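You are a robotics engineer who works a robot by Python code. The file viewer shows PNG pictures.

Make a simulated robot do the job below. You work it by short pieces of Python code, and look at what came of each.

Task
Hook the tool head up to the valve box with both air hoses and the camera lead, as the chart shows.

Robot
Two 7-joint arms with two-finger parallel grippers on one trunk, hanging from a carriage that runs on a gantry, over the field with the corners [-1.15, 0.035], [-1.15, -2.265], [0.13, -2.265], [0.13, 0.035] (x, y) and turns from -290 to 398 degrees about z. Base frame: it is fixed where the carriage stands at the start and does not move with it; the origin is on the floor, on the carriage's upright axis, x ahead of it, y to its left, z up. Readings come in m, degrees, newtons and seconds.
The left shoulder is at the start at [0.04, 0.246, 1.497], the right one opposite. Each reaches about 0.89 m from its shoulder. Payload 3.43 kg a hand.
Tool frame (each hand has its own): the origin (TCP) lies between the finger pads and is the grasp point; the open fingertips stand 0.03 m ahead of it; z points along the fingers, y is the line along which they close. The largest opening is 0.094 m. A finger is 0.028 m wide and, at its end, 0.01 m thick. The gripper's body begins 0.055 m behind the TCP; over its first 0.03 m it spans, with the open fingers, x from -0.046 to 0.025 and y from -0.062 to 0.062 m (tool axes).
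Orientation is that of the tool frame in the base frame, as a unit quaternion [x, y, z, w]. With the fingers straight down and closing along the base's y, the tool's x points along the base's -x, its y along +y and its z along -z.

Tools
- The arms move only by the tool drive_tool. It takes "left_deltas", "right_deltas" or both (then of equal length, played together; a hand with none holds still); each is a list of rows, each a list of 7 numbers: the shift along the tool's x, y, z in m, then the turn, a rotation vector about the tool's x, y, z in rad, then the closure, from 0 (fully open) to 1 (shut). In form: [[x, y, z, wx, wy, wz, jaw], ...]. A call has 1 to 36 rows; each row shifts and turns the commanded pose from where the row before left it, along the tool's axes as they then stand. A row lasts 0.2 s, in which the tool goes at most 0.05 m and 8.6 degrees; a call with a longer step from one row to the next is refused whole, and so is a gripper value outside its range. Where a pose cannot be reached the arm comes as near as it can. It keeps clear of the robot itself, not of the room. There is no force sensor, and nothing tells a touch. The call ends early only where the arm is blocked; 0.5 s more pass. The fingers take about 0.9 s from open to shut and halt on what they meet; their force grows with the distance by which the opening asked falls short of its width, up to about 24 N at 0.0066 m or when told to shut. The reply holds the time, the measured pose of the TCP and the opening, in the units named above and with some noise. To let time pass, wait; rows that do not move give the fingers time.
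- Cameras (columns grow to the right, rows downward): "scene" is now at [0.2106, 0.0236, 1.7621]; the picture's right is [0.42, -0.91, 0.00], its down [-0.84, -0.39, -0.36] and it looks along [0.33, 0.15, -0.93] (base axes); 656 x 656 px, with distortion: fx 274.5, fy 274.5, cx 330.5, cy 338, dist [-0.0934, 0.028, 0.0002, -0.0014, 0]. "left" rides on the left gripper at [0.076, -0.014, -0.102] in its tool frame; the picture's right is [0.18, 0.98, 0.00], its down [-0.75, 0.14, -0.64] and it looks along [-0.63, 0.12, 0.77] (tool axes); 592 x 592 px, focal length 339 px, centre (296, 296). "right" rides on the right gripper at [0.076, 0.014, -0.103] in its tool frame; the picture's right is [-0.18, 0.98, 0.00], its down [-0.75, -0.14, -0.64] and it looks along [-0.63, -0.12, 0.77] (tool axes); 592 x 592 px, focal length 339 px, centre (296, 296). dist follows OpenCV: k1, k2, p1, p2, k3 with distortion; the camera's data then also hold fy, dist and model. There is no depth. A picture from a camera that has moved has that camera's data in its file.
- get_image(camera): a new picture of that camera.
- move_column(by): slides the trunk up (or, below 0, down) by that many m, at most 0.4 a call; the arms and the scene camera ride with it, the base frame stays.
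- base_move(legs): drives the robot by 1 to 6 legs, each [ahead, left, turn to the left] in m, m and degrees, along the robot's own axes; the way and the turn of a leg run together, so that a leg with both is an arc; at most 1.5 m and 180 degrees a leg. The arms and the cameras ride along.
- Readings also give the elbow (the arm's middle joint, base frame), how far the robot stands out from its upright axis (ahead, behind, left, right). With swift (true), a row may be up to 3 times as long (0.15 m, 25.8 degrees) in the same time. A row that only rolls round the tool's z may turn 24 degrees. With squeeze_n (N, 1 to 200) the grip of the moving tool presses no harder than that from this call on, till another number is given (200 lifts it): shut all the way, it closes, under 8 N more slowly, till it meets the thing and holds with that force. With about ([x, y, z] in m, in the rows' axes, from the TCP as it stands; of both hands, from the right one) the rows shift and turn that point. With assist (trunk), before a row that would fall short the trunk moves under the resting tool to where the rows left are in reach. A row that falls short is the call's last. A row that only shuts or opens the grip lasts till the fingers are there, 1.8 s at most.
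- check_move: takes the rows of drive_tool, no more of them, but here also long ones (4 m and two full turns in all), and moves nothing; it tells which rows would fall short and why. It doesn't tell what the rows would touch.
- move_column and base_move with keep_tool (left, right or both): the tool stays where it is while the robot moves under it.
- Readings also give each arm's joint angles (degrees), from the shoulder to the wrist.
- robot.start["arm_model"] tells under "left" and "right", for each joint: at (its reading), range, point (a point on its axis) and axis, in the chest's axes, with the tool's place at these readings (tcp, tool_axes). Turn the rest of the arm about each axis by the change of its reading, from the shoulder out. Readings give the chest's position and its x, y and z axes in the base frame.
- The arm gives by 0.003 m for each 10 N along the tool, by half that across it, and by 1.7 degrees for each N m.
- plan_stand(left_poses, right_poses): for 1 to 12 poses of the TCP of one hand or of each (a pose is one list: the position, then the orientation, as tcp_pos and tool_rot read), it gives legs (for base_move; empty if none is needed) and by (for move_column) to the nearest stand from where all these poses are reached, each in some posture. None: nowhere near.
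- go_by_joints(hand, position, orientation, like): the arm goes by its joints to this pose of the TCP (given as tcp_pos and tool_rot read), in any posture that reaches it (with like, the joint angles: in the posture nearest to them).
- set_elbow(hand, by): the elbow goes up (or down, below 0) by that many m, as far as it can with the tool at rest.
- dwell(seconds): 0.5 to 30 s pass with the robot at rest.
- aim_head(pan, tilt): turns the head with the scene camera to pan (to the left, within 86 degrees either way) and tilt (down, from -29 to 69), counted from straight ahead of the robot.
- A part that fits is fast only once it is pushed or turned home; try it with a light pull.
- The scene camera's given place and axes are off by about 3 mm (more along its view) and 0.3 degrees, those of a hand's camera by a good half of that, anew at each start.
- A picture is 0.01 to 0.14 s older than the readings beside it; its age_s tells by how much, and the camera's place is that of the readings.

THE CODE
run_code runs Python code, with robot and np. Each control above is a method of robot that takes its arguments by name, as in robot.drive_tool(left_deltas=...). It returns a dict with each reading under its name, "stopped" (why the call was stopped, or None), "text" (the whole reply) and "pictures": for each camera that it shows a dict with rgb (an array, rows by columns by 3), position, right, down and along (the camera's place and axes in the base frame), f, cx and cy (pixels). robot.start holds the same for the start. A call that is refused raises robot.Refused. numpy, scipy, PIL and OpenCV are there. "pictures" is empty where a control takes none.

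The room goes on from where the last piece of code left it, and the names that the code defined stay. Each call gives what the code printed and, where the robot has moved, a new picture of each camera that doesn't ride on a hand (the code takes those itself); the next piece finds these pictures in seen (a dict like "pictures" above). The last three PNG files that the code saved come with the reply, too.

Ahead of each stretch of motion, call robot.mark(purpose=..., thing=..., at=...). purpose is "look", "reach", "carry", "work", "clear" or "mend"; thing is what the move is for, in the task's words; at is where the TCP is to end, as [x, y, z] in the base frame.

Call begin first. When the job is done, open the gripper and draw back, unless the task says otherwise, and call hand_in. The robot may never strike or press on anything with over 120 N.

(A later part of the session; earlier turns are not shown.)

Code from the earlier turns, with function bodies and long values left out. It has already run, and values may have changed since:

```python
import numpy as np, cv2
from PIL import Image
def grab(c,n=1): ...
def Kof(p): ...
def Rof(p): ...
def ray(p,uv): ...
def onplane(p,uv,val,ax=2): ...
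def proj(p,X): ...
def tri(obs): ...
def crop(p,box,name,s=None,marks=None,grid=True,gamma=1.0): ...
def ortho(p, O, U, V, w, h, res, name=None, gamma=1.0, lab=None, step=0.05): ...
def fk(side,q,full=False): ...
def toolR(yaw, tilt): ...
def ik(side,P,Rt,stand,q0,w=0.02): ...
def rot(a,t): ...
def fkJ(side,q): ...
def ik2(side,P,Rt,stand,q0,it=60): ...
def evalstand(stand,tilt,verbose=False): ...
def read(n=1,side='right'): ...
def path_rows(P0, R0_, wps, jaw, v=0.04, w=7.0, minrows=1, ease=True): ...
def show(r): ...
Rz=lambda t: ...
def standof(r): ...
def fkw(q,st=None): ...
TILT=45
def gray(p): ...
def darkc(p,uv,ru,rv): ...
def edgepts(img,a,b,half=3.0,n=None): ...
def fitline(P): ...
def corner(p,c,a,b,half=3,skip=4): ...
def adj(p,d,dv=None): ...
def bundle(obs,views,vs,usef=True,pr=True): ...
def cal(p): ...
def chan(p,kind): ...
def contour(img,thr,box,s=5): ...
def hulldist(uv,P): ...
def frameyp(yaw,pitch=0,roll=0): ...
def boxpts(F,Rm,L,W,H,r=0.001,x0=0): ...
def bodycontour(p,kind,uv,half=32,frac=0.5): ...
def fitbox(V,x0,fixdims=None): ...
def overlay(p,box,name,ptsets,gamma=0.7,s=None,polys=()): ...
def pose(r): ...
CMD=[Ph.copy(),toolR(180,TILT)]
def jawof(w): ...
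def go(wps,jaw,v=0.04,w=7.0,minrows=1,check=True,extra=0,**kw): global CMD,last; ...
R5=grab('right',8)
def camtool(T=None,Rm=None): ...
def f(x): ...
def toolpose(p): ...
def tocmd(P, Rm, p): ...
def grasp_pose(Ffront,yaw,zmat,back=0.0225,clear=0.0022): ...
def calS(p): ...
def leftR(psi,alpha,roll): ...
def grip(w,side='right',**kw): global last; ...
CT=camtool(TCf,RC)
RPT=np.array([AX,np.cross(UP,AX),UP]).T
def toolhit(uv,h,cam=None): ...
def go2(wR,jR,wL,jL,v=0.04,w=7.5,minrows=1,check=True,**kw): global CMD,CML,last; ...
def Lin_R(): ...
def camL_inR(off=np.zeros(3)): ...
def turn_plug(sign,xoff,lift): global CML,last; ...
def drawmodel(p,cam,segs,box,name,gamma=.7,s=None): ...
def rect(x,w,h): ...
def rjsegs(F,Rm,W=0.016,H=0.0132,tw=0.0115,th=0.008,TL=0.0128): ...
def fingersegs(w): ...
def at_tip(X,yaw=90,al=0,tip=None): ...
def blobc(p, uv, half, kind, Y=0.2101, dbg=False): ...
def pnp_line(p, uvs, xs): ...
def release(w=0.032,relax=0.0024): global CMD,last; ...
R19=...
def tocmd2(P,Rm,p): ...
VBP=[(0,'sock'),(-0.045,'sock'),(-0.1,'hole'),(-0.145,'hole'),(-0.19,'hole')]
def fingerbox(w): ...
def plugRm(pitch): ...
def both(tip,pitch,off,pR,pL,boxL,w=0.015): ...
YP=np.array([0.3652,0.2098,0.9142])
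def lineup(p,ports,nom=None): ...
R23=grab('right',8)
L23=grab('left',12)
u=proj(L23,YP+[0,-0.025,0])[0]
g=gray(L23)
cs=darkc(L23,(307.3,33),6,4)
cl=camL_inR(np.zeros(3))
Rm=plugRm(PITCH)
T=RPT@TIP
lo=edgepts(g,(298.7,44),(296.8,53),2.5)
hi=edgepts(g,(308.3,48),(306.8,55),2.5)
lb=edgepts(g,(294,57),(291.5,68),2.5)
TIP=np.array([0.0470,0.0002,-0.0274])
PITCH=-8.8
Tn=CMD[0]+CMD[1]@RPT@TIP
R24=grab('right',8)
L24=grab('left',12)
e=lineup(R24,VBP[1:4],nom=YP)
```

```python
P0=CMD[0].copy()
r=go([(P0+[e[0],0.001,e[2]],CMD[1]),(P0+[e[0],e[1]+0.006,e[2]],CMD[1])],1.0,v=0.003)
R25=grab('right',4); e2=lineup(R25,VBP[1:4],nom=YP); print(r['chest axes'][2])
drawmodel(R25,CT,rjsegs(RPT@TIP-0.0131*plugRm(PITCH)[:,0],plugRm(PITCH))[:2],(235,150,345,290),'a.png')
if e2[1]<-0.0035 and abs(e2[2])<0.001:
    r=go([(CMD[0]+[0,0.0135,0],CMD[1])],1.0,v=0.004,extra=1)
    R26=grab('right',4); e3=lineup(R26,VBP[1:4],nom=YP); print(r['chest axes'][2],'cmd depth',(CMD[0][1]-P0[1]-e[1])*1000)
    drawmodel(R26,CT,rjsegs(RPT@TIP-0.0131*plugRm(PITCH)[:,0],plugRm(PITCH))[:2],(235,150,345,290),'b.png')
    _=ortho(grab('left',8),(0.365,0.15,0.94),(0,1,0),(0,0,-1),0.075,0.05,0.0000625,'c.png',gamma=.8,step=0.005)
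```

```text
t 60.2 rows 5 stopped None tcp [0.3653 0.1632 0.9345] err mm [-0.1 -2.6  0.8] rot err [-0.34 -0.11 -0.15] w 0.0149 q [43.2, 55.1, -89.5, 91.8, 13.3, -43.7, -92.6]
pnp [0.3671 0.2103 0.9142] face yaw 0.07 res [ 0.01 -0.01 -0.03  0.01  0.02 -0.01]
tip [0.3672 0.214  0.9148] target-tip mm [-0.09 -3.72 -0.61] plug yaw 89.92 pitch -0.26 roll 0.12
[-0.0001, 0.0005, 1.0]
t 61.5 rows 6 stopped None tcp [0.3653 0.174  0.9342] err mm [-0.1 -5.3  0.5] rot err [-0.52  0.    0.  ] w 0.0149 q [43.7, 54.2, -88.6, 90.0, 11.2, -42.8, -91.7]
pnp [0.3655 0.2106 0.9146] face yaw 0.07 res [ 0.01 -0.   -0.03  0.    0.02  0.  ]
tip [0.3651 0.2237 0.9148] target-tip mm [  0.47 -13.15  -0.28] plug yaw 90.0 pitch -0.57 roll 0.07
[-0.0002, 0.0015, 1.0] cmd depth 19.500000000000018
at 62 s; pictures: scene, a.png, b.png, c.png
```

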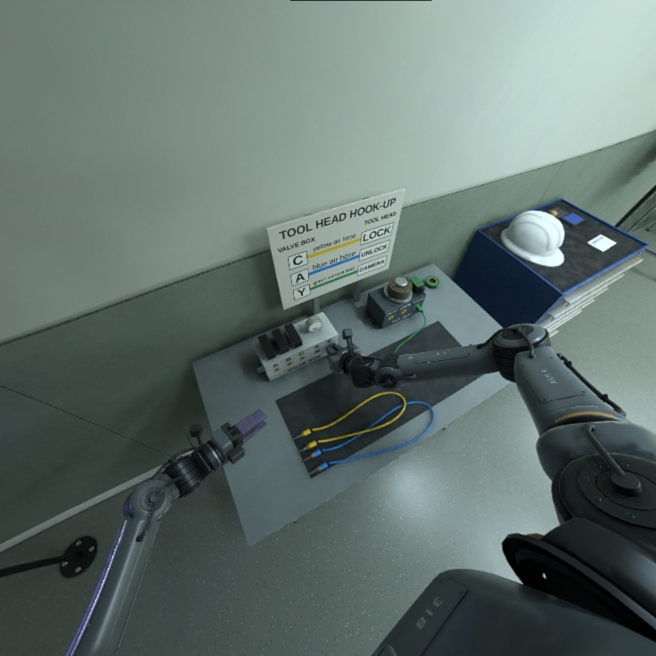

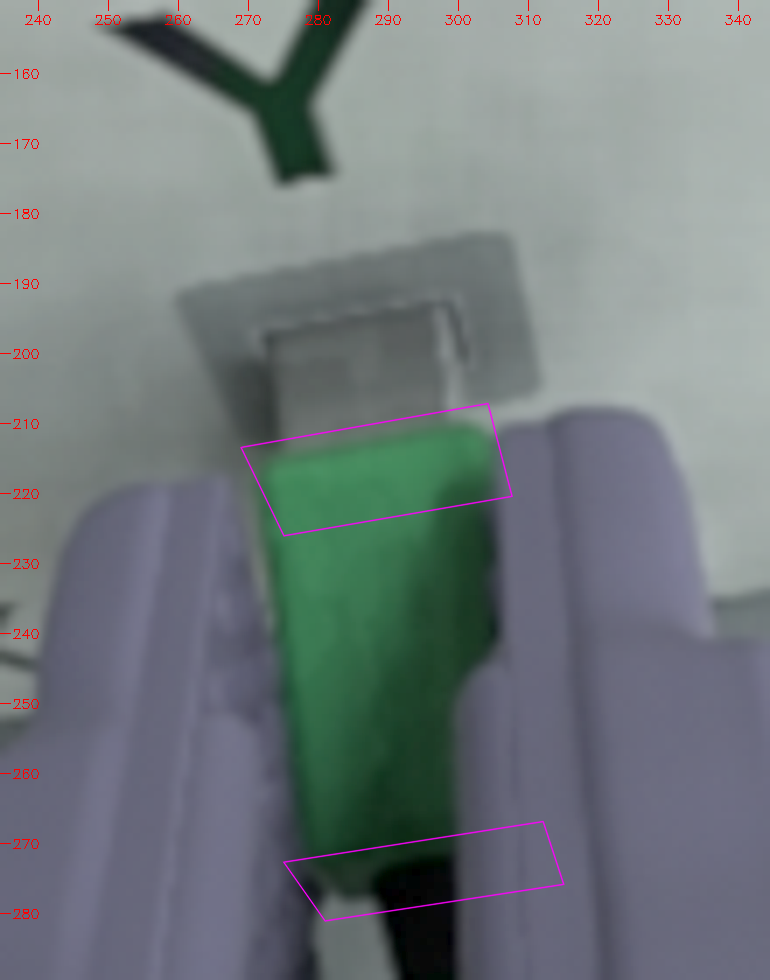

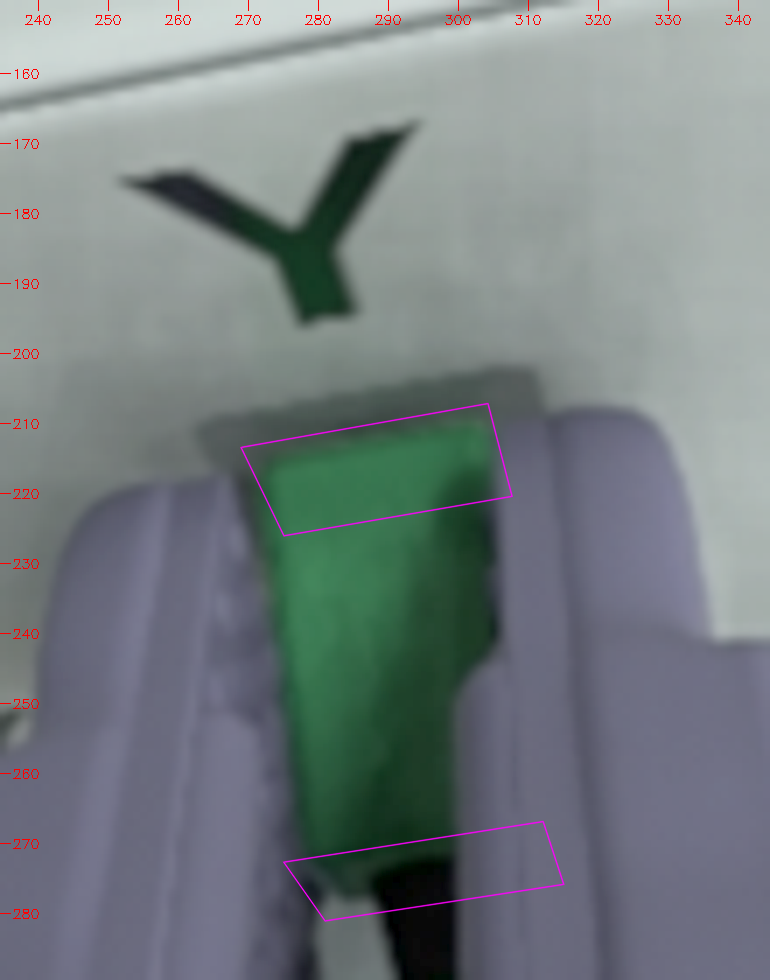

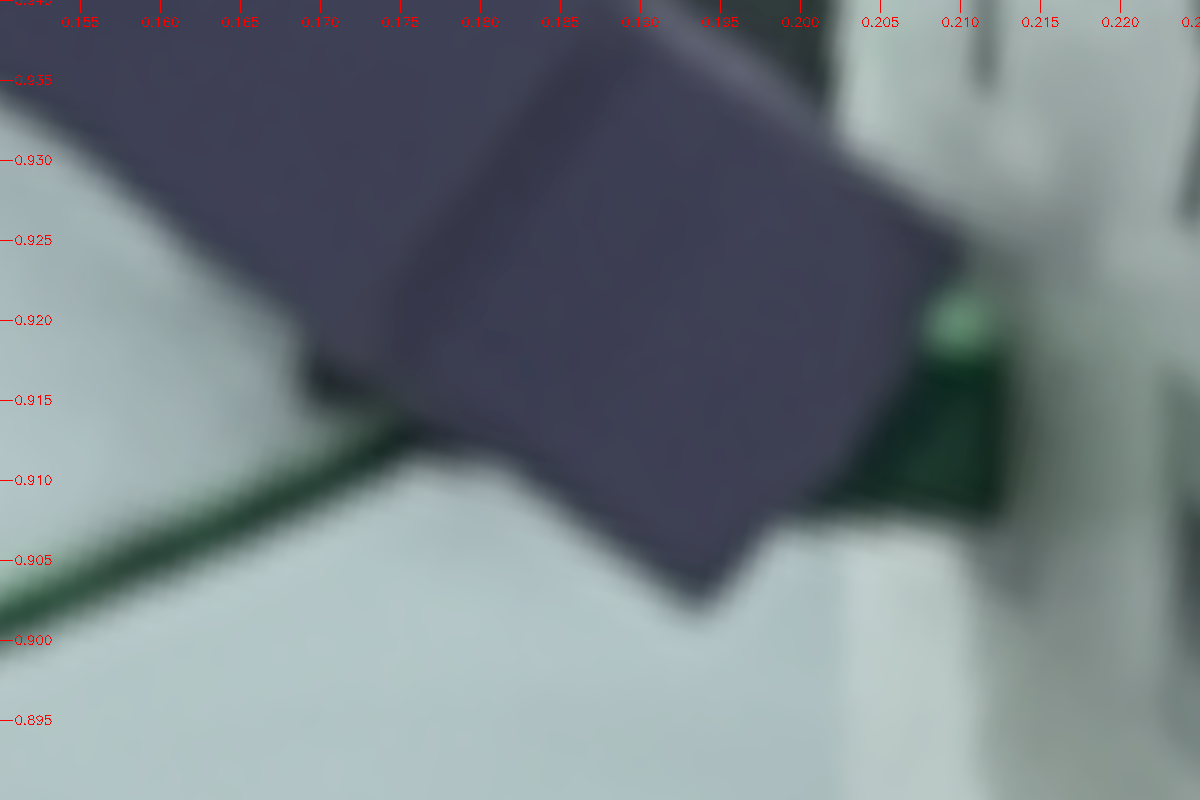

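```python
r=go([(CMD[0]+[0,-0.0089,0],CMD[1])],1.0,v=0.005,extra=1)
R27=grab('right',4); e3=lineup(R27,VBP[1:4],nom=YP); print(r['chest axes'][2])
drawmodel(R27,CT,rjsegs(RPT@TIP-0.0131*plugRm(PITCH)[:,0],plugRm(PITCH))[:2],(235,150,345,290),'a.png')
crop(R19,(125,95,235,225),'b.png',gamma=.7); crop(R5,(40,230,160,365),'c.png',gamma=.7)
```

```text
t 62.4 rows 3 stopped None tcp [0.3653 0.1739 0.9341] err mm [-0.1  3.5  0.4] rot err [-0.38  0.    0.  ] w 0.0149 q [43.4, 54.4, -88.8, 90.3, 12.0, -43.0, -92.0]
pnp [0.3656 0.2094 0.9147] face yaw -0.01 res [ 0.01 -0.   -0.03  0.    0.02 -0.  ]
tip [0.3651 0.2226 0.9149] target-tip mm [  0.51 -13.2   -0.27] plug yaw 89.98 pitch -0.27 roll 0.01
[0.0002, -0.0002, 1.0]
at 62 s; pictures: scene, a.png, b.png, c.png
```

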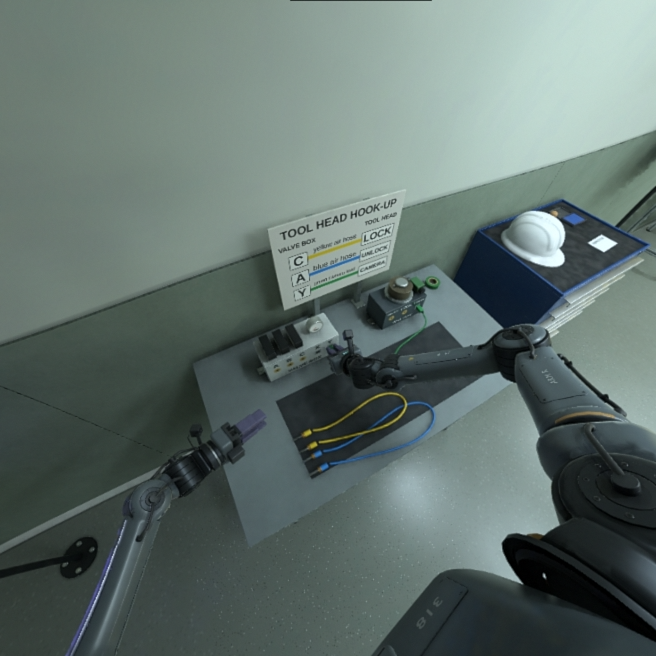

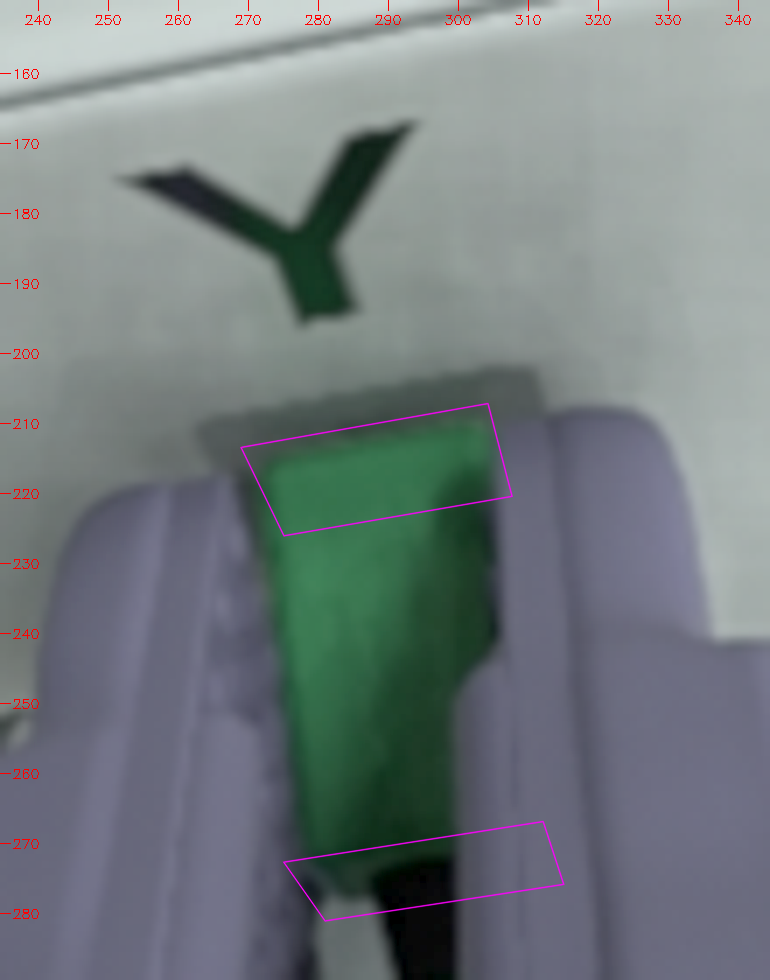

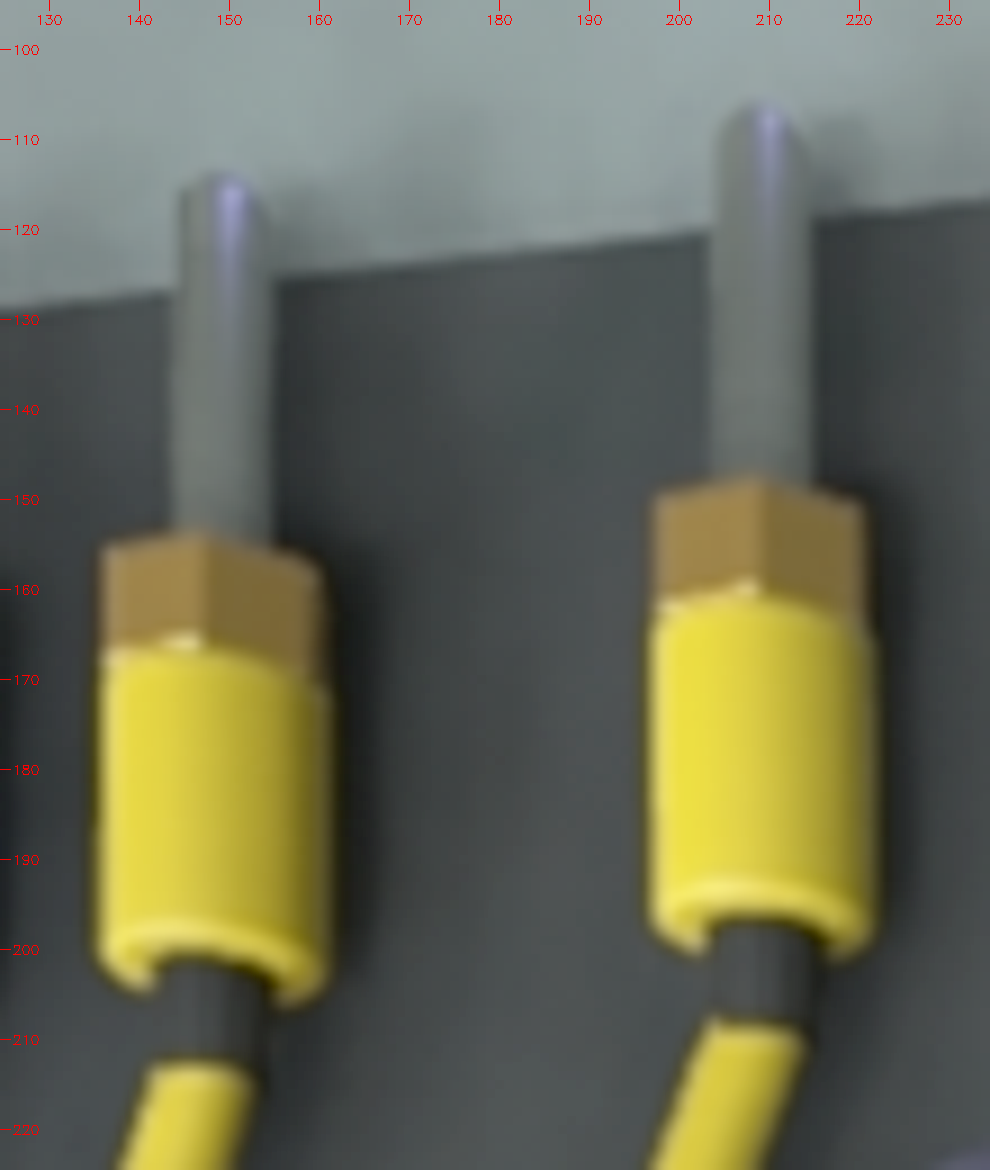

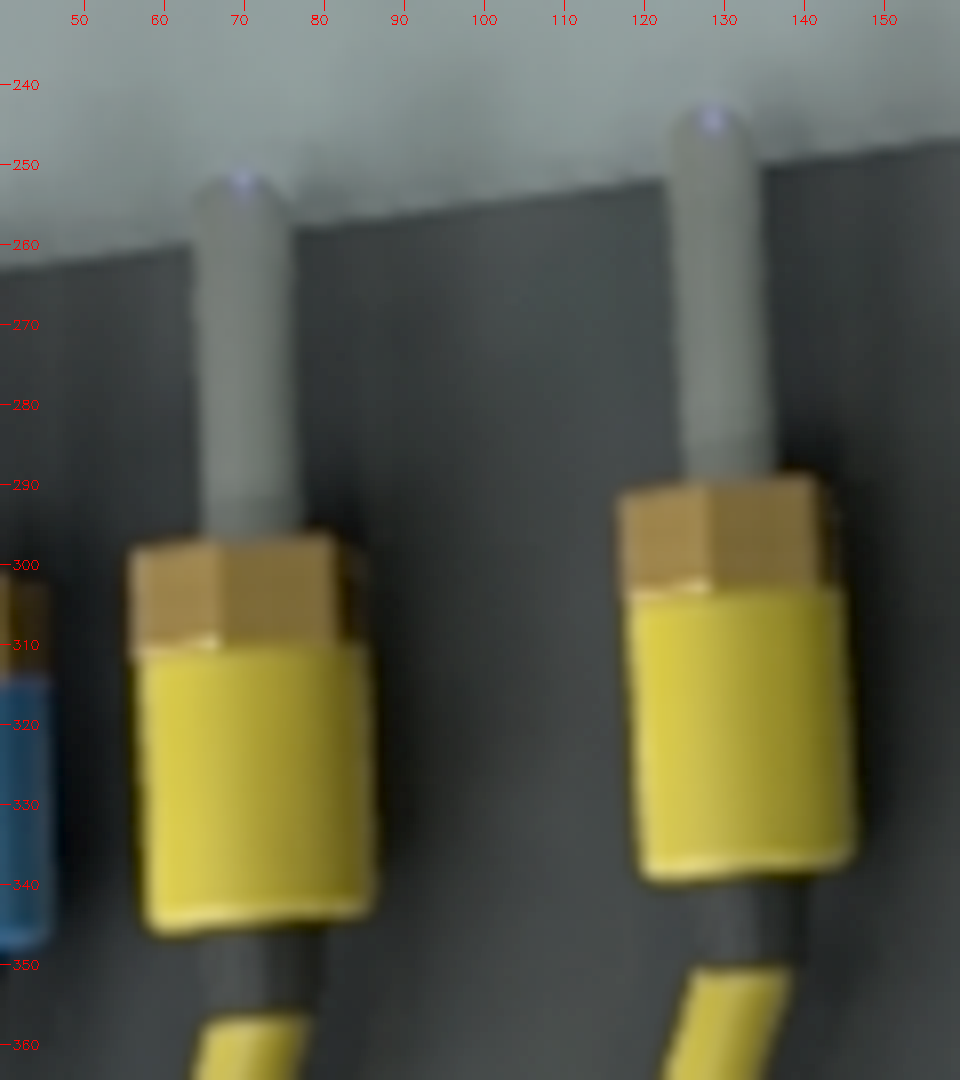

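```python
c19,c5=cal(R19),cal(R5)
for nm,a,b in [('tip',(209.3,106.5),(128.3,242.3)),('hexF',(209,147.3),(128,289.7)),('hexR',(209,160),(128.3,303)),('boot',(208.5,209.5),(132,350.6)),
               ('tip2',(149.5,114.3),(70,251)),('hexF2',(147.3,153.7),(67,296.7)),('hexR2',(147,166),(67,310)),('boot2',(146.5,214.5),(71.5,356.5))]:
    print(nm,tri([(c19,a),(c5,b)]))
def circ(x,r,n=25): t=np.linspace(0,2*np.pi,n); return np.c_[np.full(n,x),r*np.cos(t),r*np.sin(t)]
HD=dict(SL=0.0270,rs=0.0033,R=0.0075,L=0.027,HL=0.007)
def hosepts(D=HD):
    return dict(stem=np.vstack([circ(0,D['rs']*0.45),circ(-0.002,D['rs']),circ(-D['SL'],D['rs'])]),body=np.vstack([circ(-D['SL']-D['HL'],D['R']),circ(-D['SL']-D['L']+0.0007,D['R']),circ(-D['SL']-D['L'],D['R']-0.0007)]),hexx=np.vstack([circ(-D['SL'],D['R']),circ(-D['SL']-D['HL'],D['R'])]))
def drawhose(p,cam,T,Rm,box,name,gamma=.7,extra=()):
    segs=list(extra)
    x0,y0,x1,y1=[int(v) for v in box]; s=max(1,int(1100/max(x1-x0,y1-y0))); drawmodel(p,cam,segs,(x0,y0,x1,y1),name,gamma,s); a=np.array(Image.open(name))
    for k,P in hosepts().items():
        uv=(proj(cam,T+P@Rm.T)-[x0,y0]+.5)*s; h=cv2.convexHull(uv.astype(np.float32))[:,0,:]
        cv2.polylines(a,[np.round(h*16).astype(np.int32)],True,(255,0,255),1,cv2.LINE_AA,4)
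    Image.fromarray(a).save(name)
```

```text
tip (array([0.1267, 0.0001, 0.8701]), [0.0001, 0.0001])
hexF (array([0.1568, 0.0023, 0.8766]), [0.0002, 0.0002])
hexR (array([0.1647, 0.0022, 0.8767]), [0.0001, 0.0001])
boot (array([ 0.1924, -0.0009,  0.8708]), [0.0001, 0.0001])
tip2 (array([ 0.1266, -0.0401,  0.869 ]), [0.0002, 0.0002])
hexF2 (array([ 0.1564, -0.0375,  0.8757]), [0.0001, 0.0001])
hexR2 (array([ 0.1644, -0.0373,  0.8762]), [0.0001, 0.0001])
boot2 (array([ 0.1922, -0.0415,  0.8694]), [0.0001, 0.0001])
at 62 s; pictures: none, as the robot has not moved
```

```python
HD.update(SL=0.030,R=0.008,L=0.028,HL=0.008); ZM=0.8612
robot.mark(purpose='clear',thing='green plug in socket Y',at=list(map(float,CMD[0]+[0,-0.035,0.04])))
release(0.030)
Rr=grab('right',3); crop(Rr,(200,130,380,310),'a.png',gamma=.7)
Pg,Rg=grasp_pose((0.1568,-0.0003),179.3,ZM,back=0.0222,clear=0.001)
robot.mark(purpose='reach',thing='yellow air hose, end for the tool head',at=list(map(float,Pg)))
r=go([(CMD[0]+[-0.003,-0.03,0.035],CMD[1]),(np.array([0.26,0.04,0.97]),toolR(150,TILT)),(Pg+[0.006,0,0.032],Rg)],jawof(0.030),w=8)
if r:
    R28=grab('right',8); print(toolpose(R28)[0]-CMD[0])
    _=ortho(cal(R28),(0.115,0.025,0.8695),(1,0,0),(0,-1,0),0.1,0.08,0.0001,'b.png',gamma=.6,step=0.005)
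    S=grab('scene',8); _=ortho(calS(S),(0.05,0.25,0.868),(1,0,0),(0,-1,0),0.78,0.46,0.0006,'c.png',gamma=.7)
```

```text
released 0.0297 None
t 66.3 rows 14 stopped None tcp [ 0.1964 -0.0003  0.9274] err mm [0.1 0.4 2.1] rot err [ 0.27  0.03 -0.15] w 0.0297 q [57.3, 52.4, -101.1, 95.9, -21.2, 9.0, -135.9]
[-0.      0.0012  0.0003]
at 66 s; pictures: scene, a.png, b.png, c.png
```

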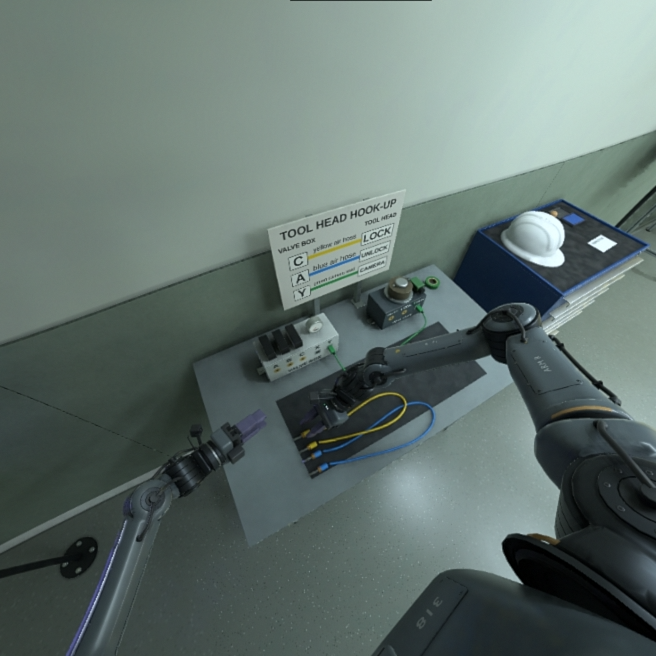

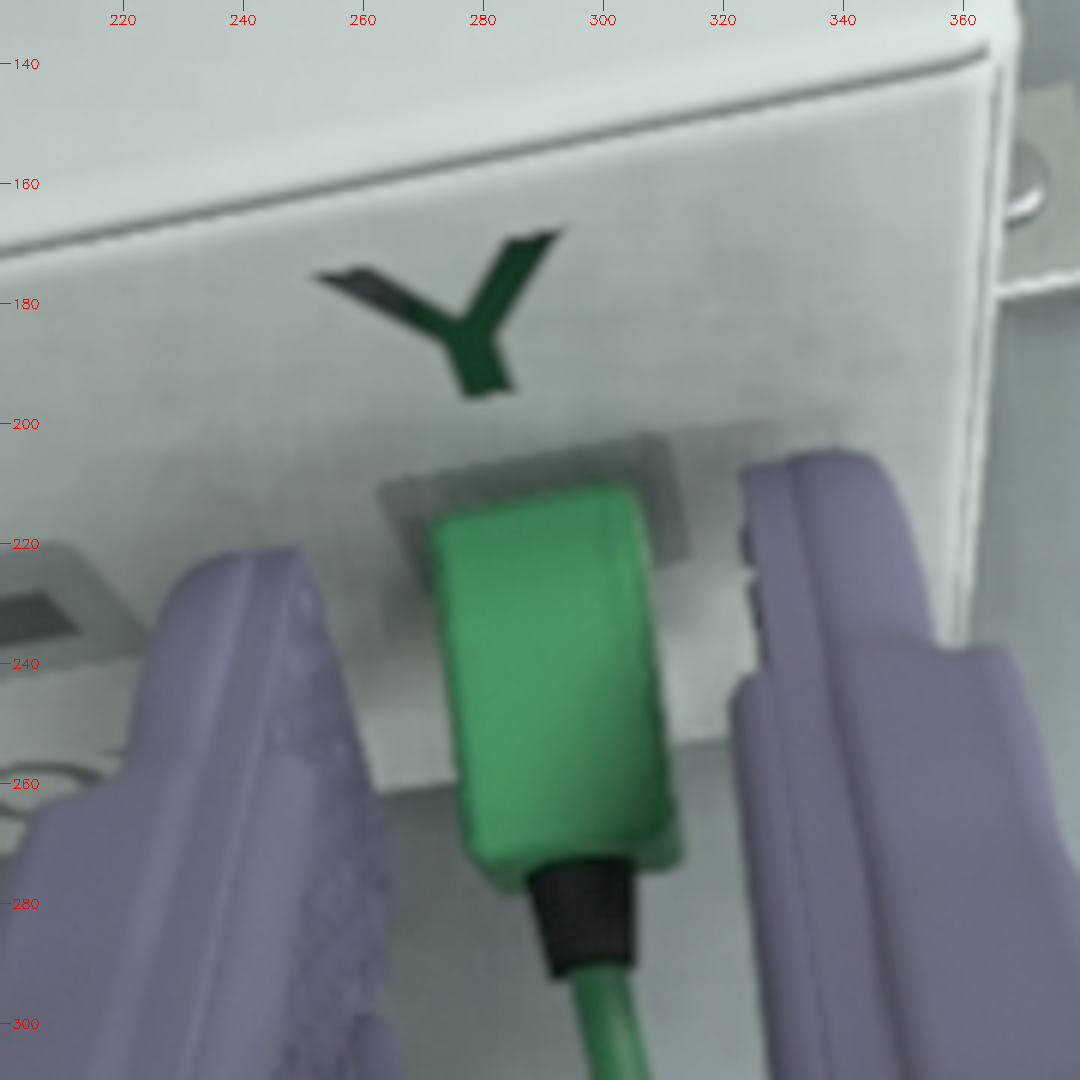

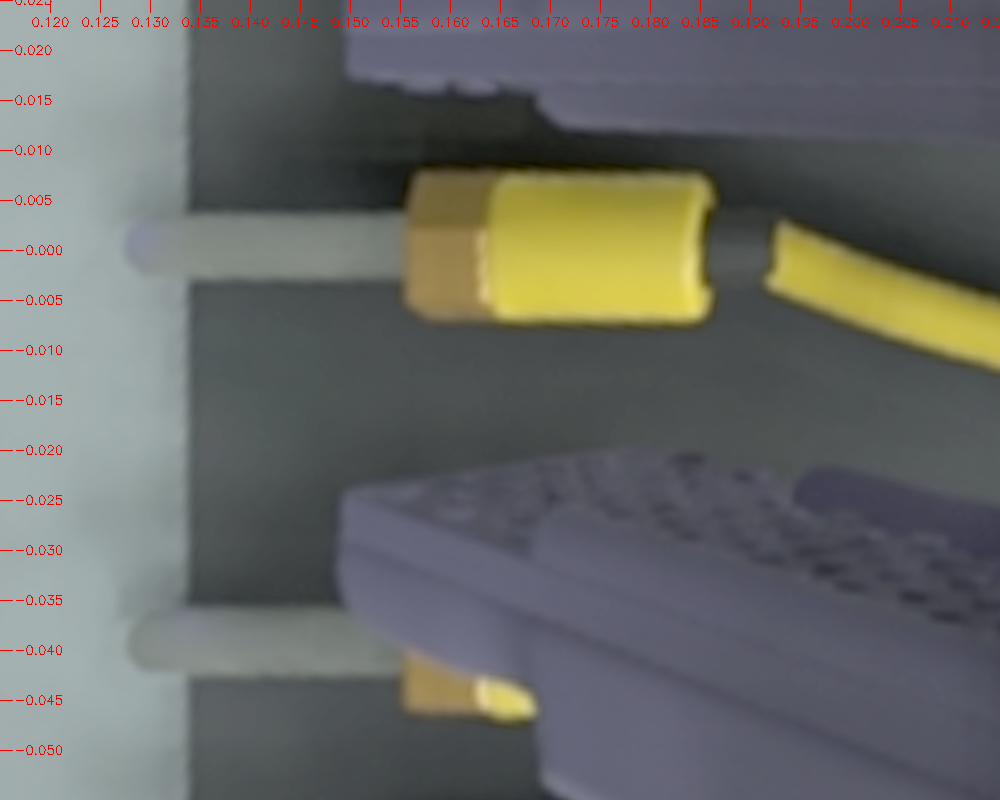

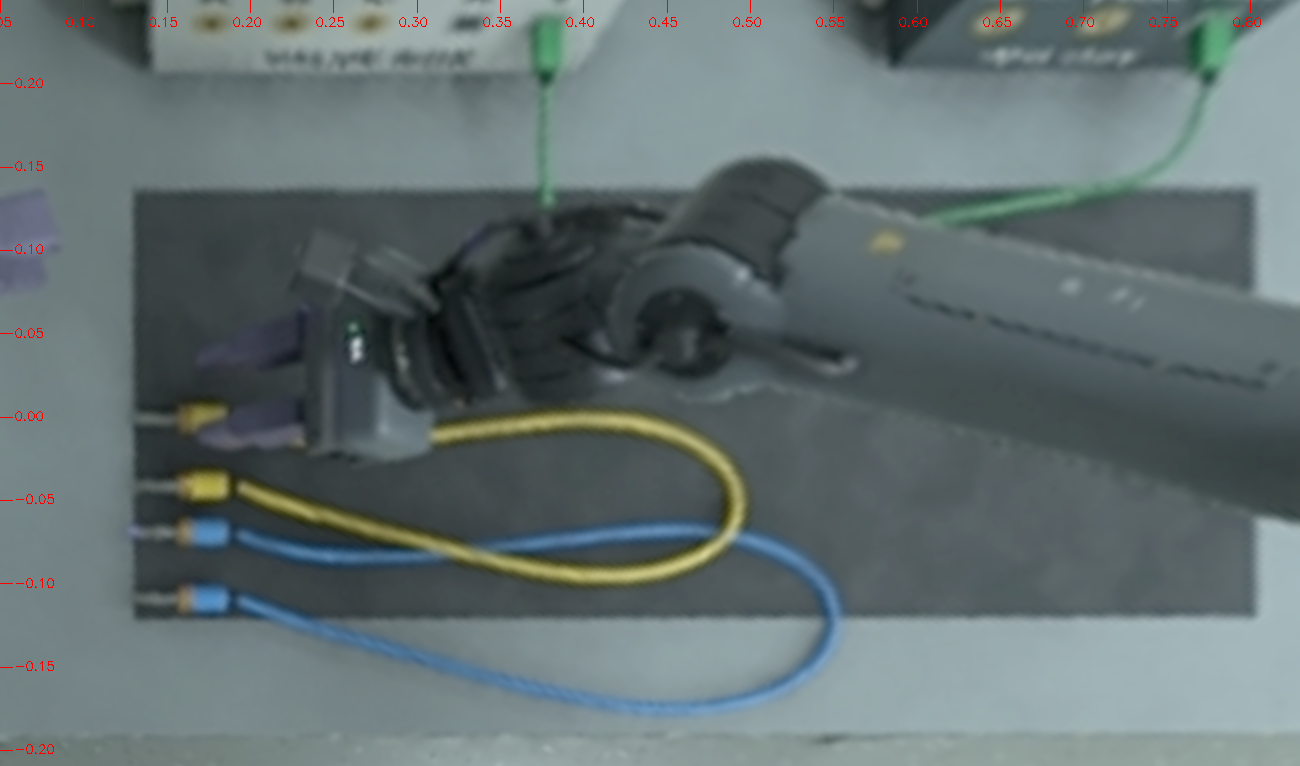

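```python
HD.update(R=0.0075,rs=0.0032)
def hosepts(D=HD):
    nose=[circ(-D['rs']*(1-np.cos(a)),D['rs']*np.sin(a)) for a in np.linspace(0.1,np.pi/2,5)]
    return dict(stem=np.vstack(nose+[circ(-D['SL'],D['rs'])]),body=np.vstack([circ(-D['SL']-D['HL'],D['R']),circ(-D['SL']-D['L']+0.0007,D['R']),circ(-D['SL']-D['L'],D['R']-0.0007)]),hexx=np.vstack([circ(-D['SL'],D['R']),circ(-D['SL']-D['HL'],D['R'])]))
Pg,Rg=grasp_pose((0.157,0.0003),179.7,ZM,back=0.0222,clear=0.0010)
r=go([tocmd2(Pg,Rg,R28)],jawof(0.030),v=0.016,minrows=3)
R29=grab('right',4); print(toolpose(R29)[0]-Pg)
TIP=np.array([0.0635,0,-0.0243]); PITCH=0
drawhose(R29,CT,RPT@TIP,plugRm(0),(225,135,365,305),'a.png')
```

```text
t 67.4 rows 4 stopped None tcp [ 0.1901 -0.0007  0.894 ] err mm [-0.4  0.4  1.9] rot err [-0.14  0.08 -0.08] w 0.0298 q [54.8, 48.3, -101.8, 89.7, -19.6, 11.1, -137.5]
[ 0.0002 -0.0006  0.0011]
at 67 s; pictures: scene, a.png
```

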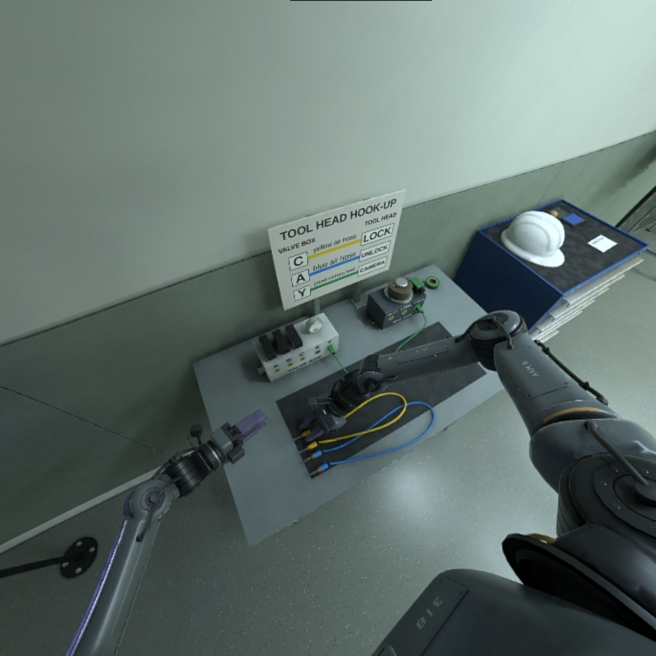

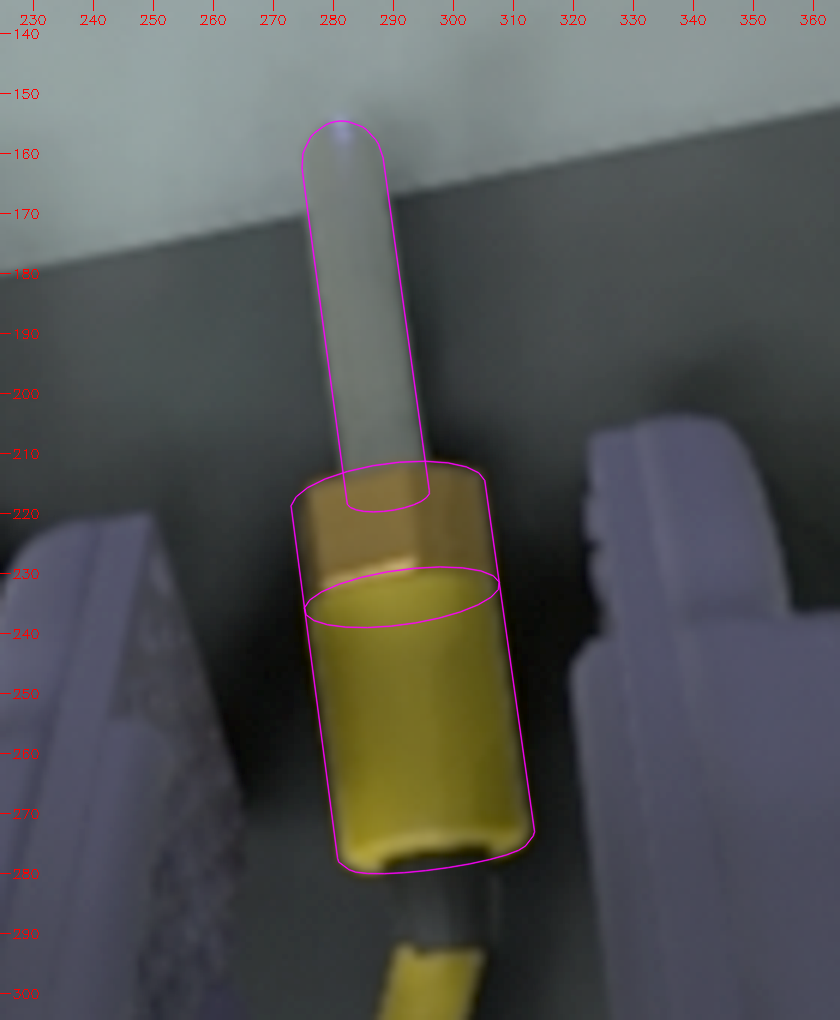

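```python
r=grip(None)
R30=grab('right',4); drawhose(R30,CT,RPT@TIP,plugRm(0),(225,135,365,305),'a.png')
LOP=np.array([0.6807,0.2099,0.9144])
robot.mark(purpose='carry',thing='yellow air hose to LOCK on the tool head',at=list(map(float,at_tip(LOP+[0,0.03,0])[0])))
r=go([(CMD[0]+[0.005,0.008,0.05],toolR(170,TILT)),at_tip((0.31,0.13,0.995),105)],1.0,v=0.04,w=8)
if r:
    R31=grab('right',6); L31=grab('left',12)
    drawhose(R31,CT,RPT@TIP,plugRm(0),(225,135,365,305),'b.png')
    cl=camL_inR(np.zeros(3)); u=proj(cl,RPT@(TIP-[0.035,0,0]))[0]
    drawhose(L31,cl,RPT@TIP,plugRm(0),(u[0]-40,u[1]-48,u[0]+40,u[1]+48),'c.png',extra=fingerbox(0.0145))
```

```text
t 68.3 stopped None wR 0.0127 wL 0.0298 R [0.1905, 0.0003, 0.8933] L [0.0572, 0.0464, 1.0037]
t 70.9 rows 11 stopped None tcp [0.3251 0.0692 1.0202] err mm [-1.3  0.5  0.9] rot err [ 0.11  0.08 -0.28] w 0.0125 q [50.9, 70.2, -90.1, 119.7, -8.1, -45.5, -87.5]
at 71 s; pictures: scene, a.png, b.png, c.png
```

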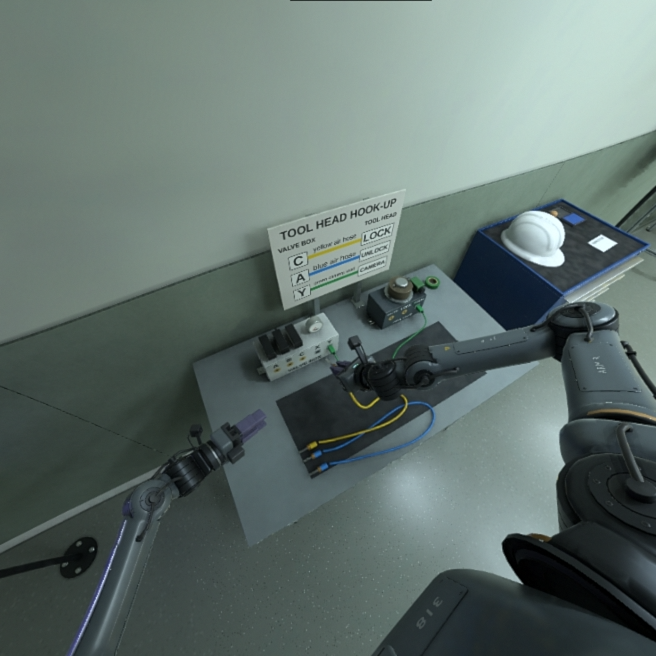

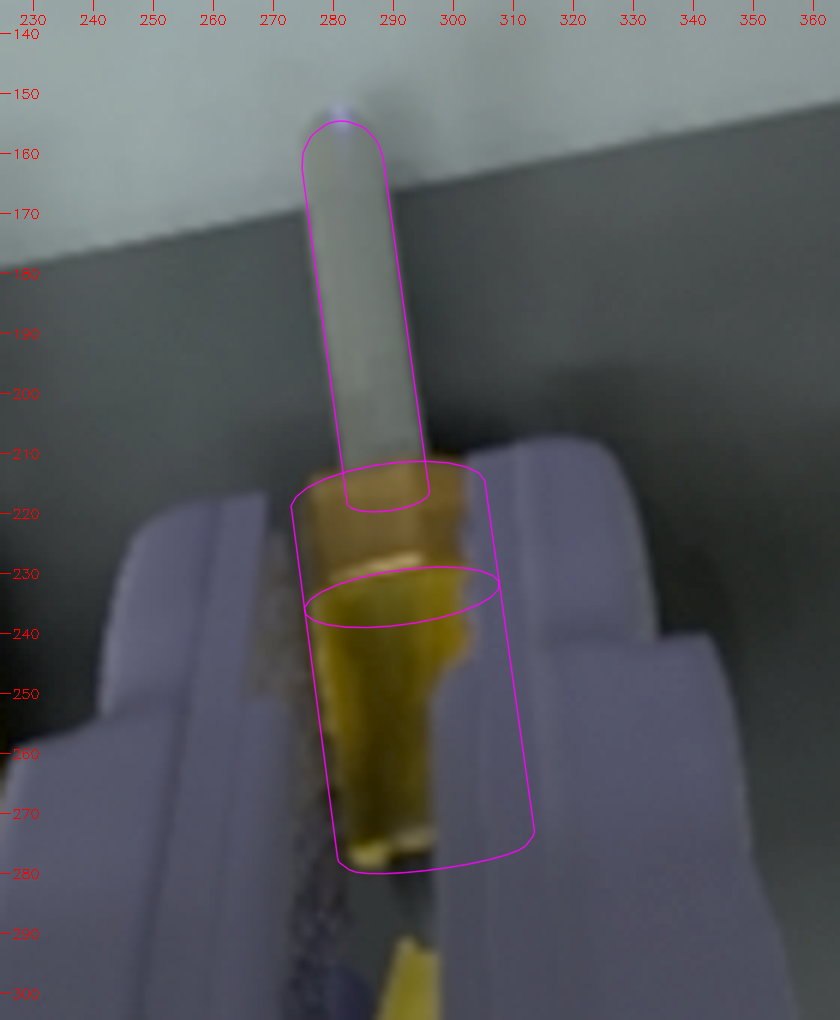

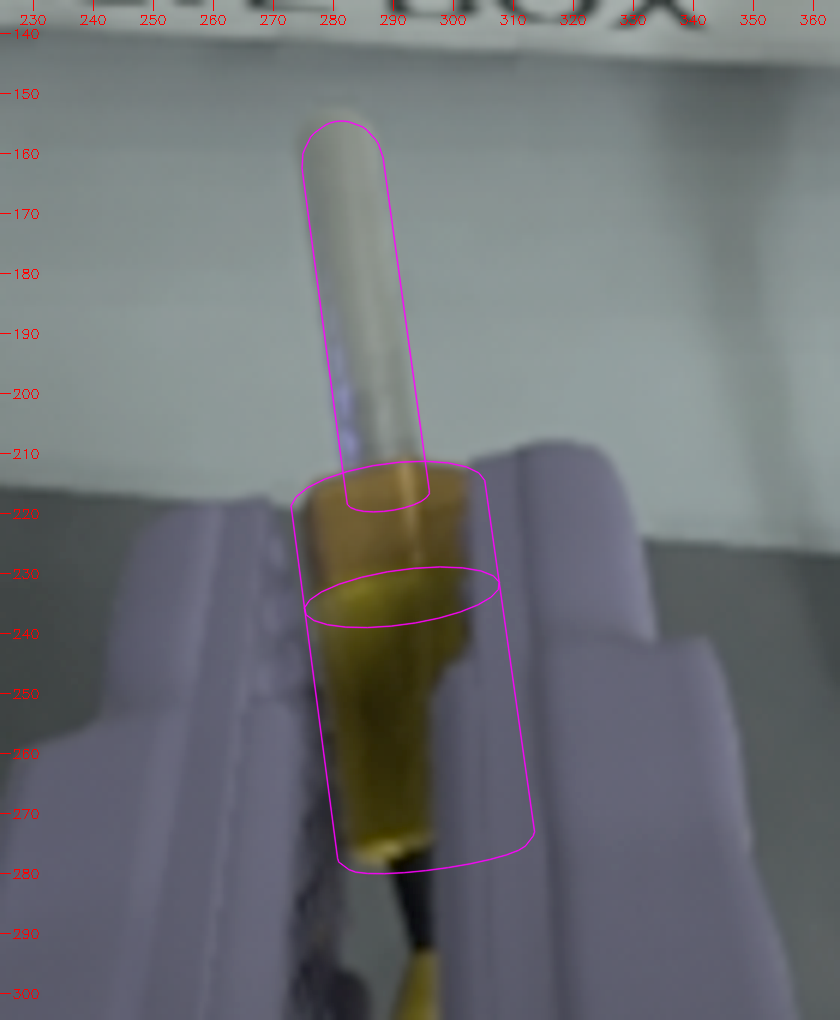

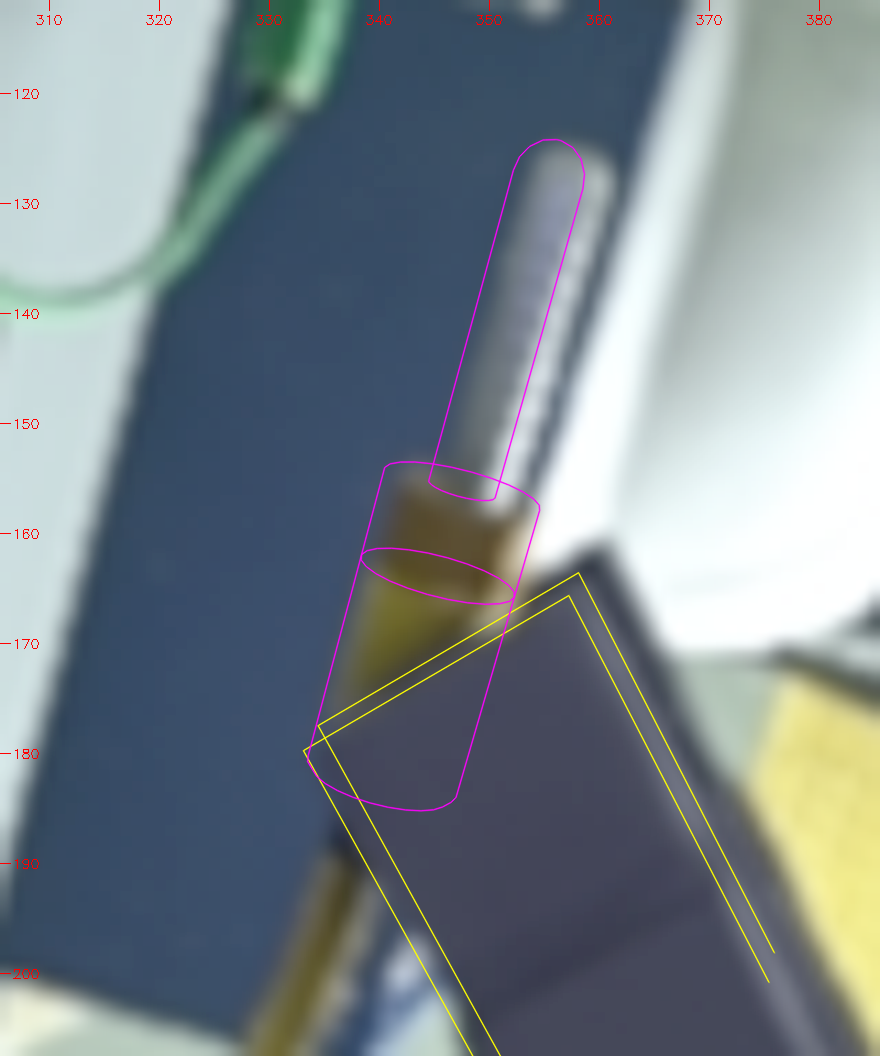

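```python
TIP=np.array([0.0637,0.0002,-0.0226]); PITCH=1.2
r=go([at_tip((0.50,0.14,0.995),94,-PITCH),at_tip((0.665,0.165,0.935),90,-PITCH),at_tip(LOP+[0,-0.010,-0.0008],90,-PITCH)],1.0,v=0.04)
if r:
    R32=grab('right',8); e=lineup(R32,[(0,'hole'),(-0.06,'hole')],nom=LOP)
    drawhose(R32,CT,RPT@TIP,plugRm(PITCH),(225,110,365,305),'a.png'); crop(R32,(0,0,592,400),'b.png',gamma=.8)
    L32=grab('left',12); _=ortho(L32,(0.6807,0.12,0.95),(0,1,0),(0,0,-1),0.12,0.07,0.0001,'c.png',gamma=.8,step=0.005)
```

```text
t 73.7 rows 12 stopped None tcp [0.6806 0.1372 0.9372] err mm [-0.3  0.5 -0.3] rot err [-0.24 -0.08 -0.03] w 0.0125 q [45.0, 76.5, -92.9, 72.2, 0.9, -2.2, -82.3]
pnp [0.6812 0.2093 0.9145] face yaw 0.05 res [-0. -0. -0. -0.]
tip [0.6817 0.1993 0.9148] target-tip mm [-0.53  9.99 -0.36] plug yaw 89.94 pitch -0.22 roll 0.14
at 74 s; pictures: scene, a.png, b.png, c.png
```

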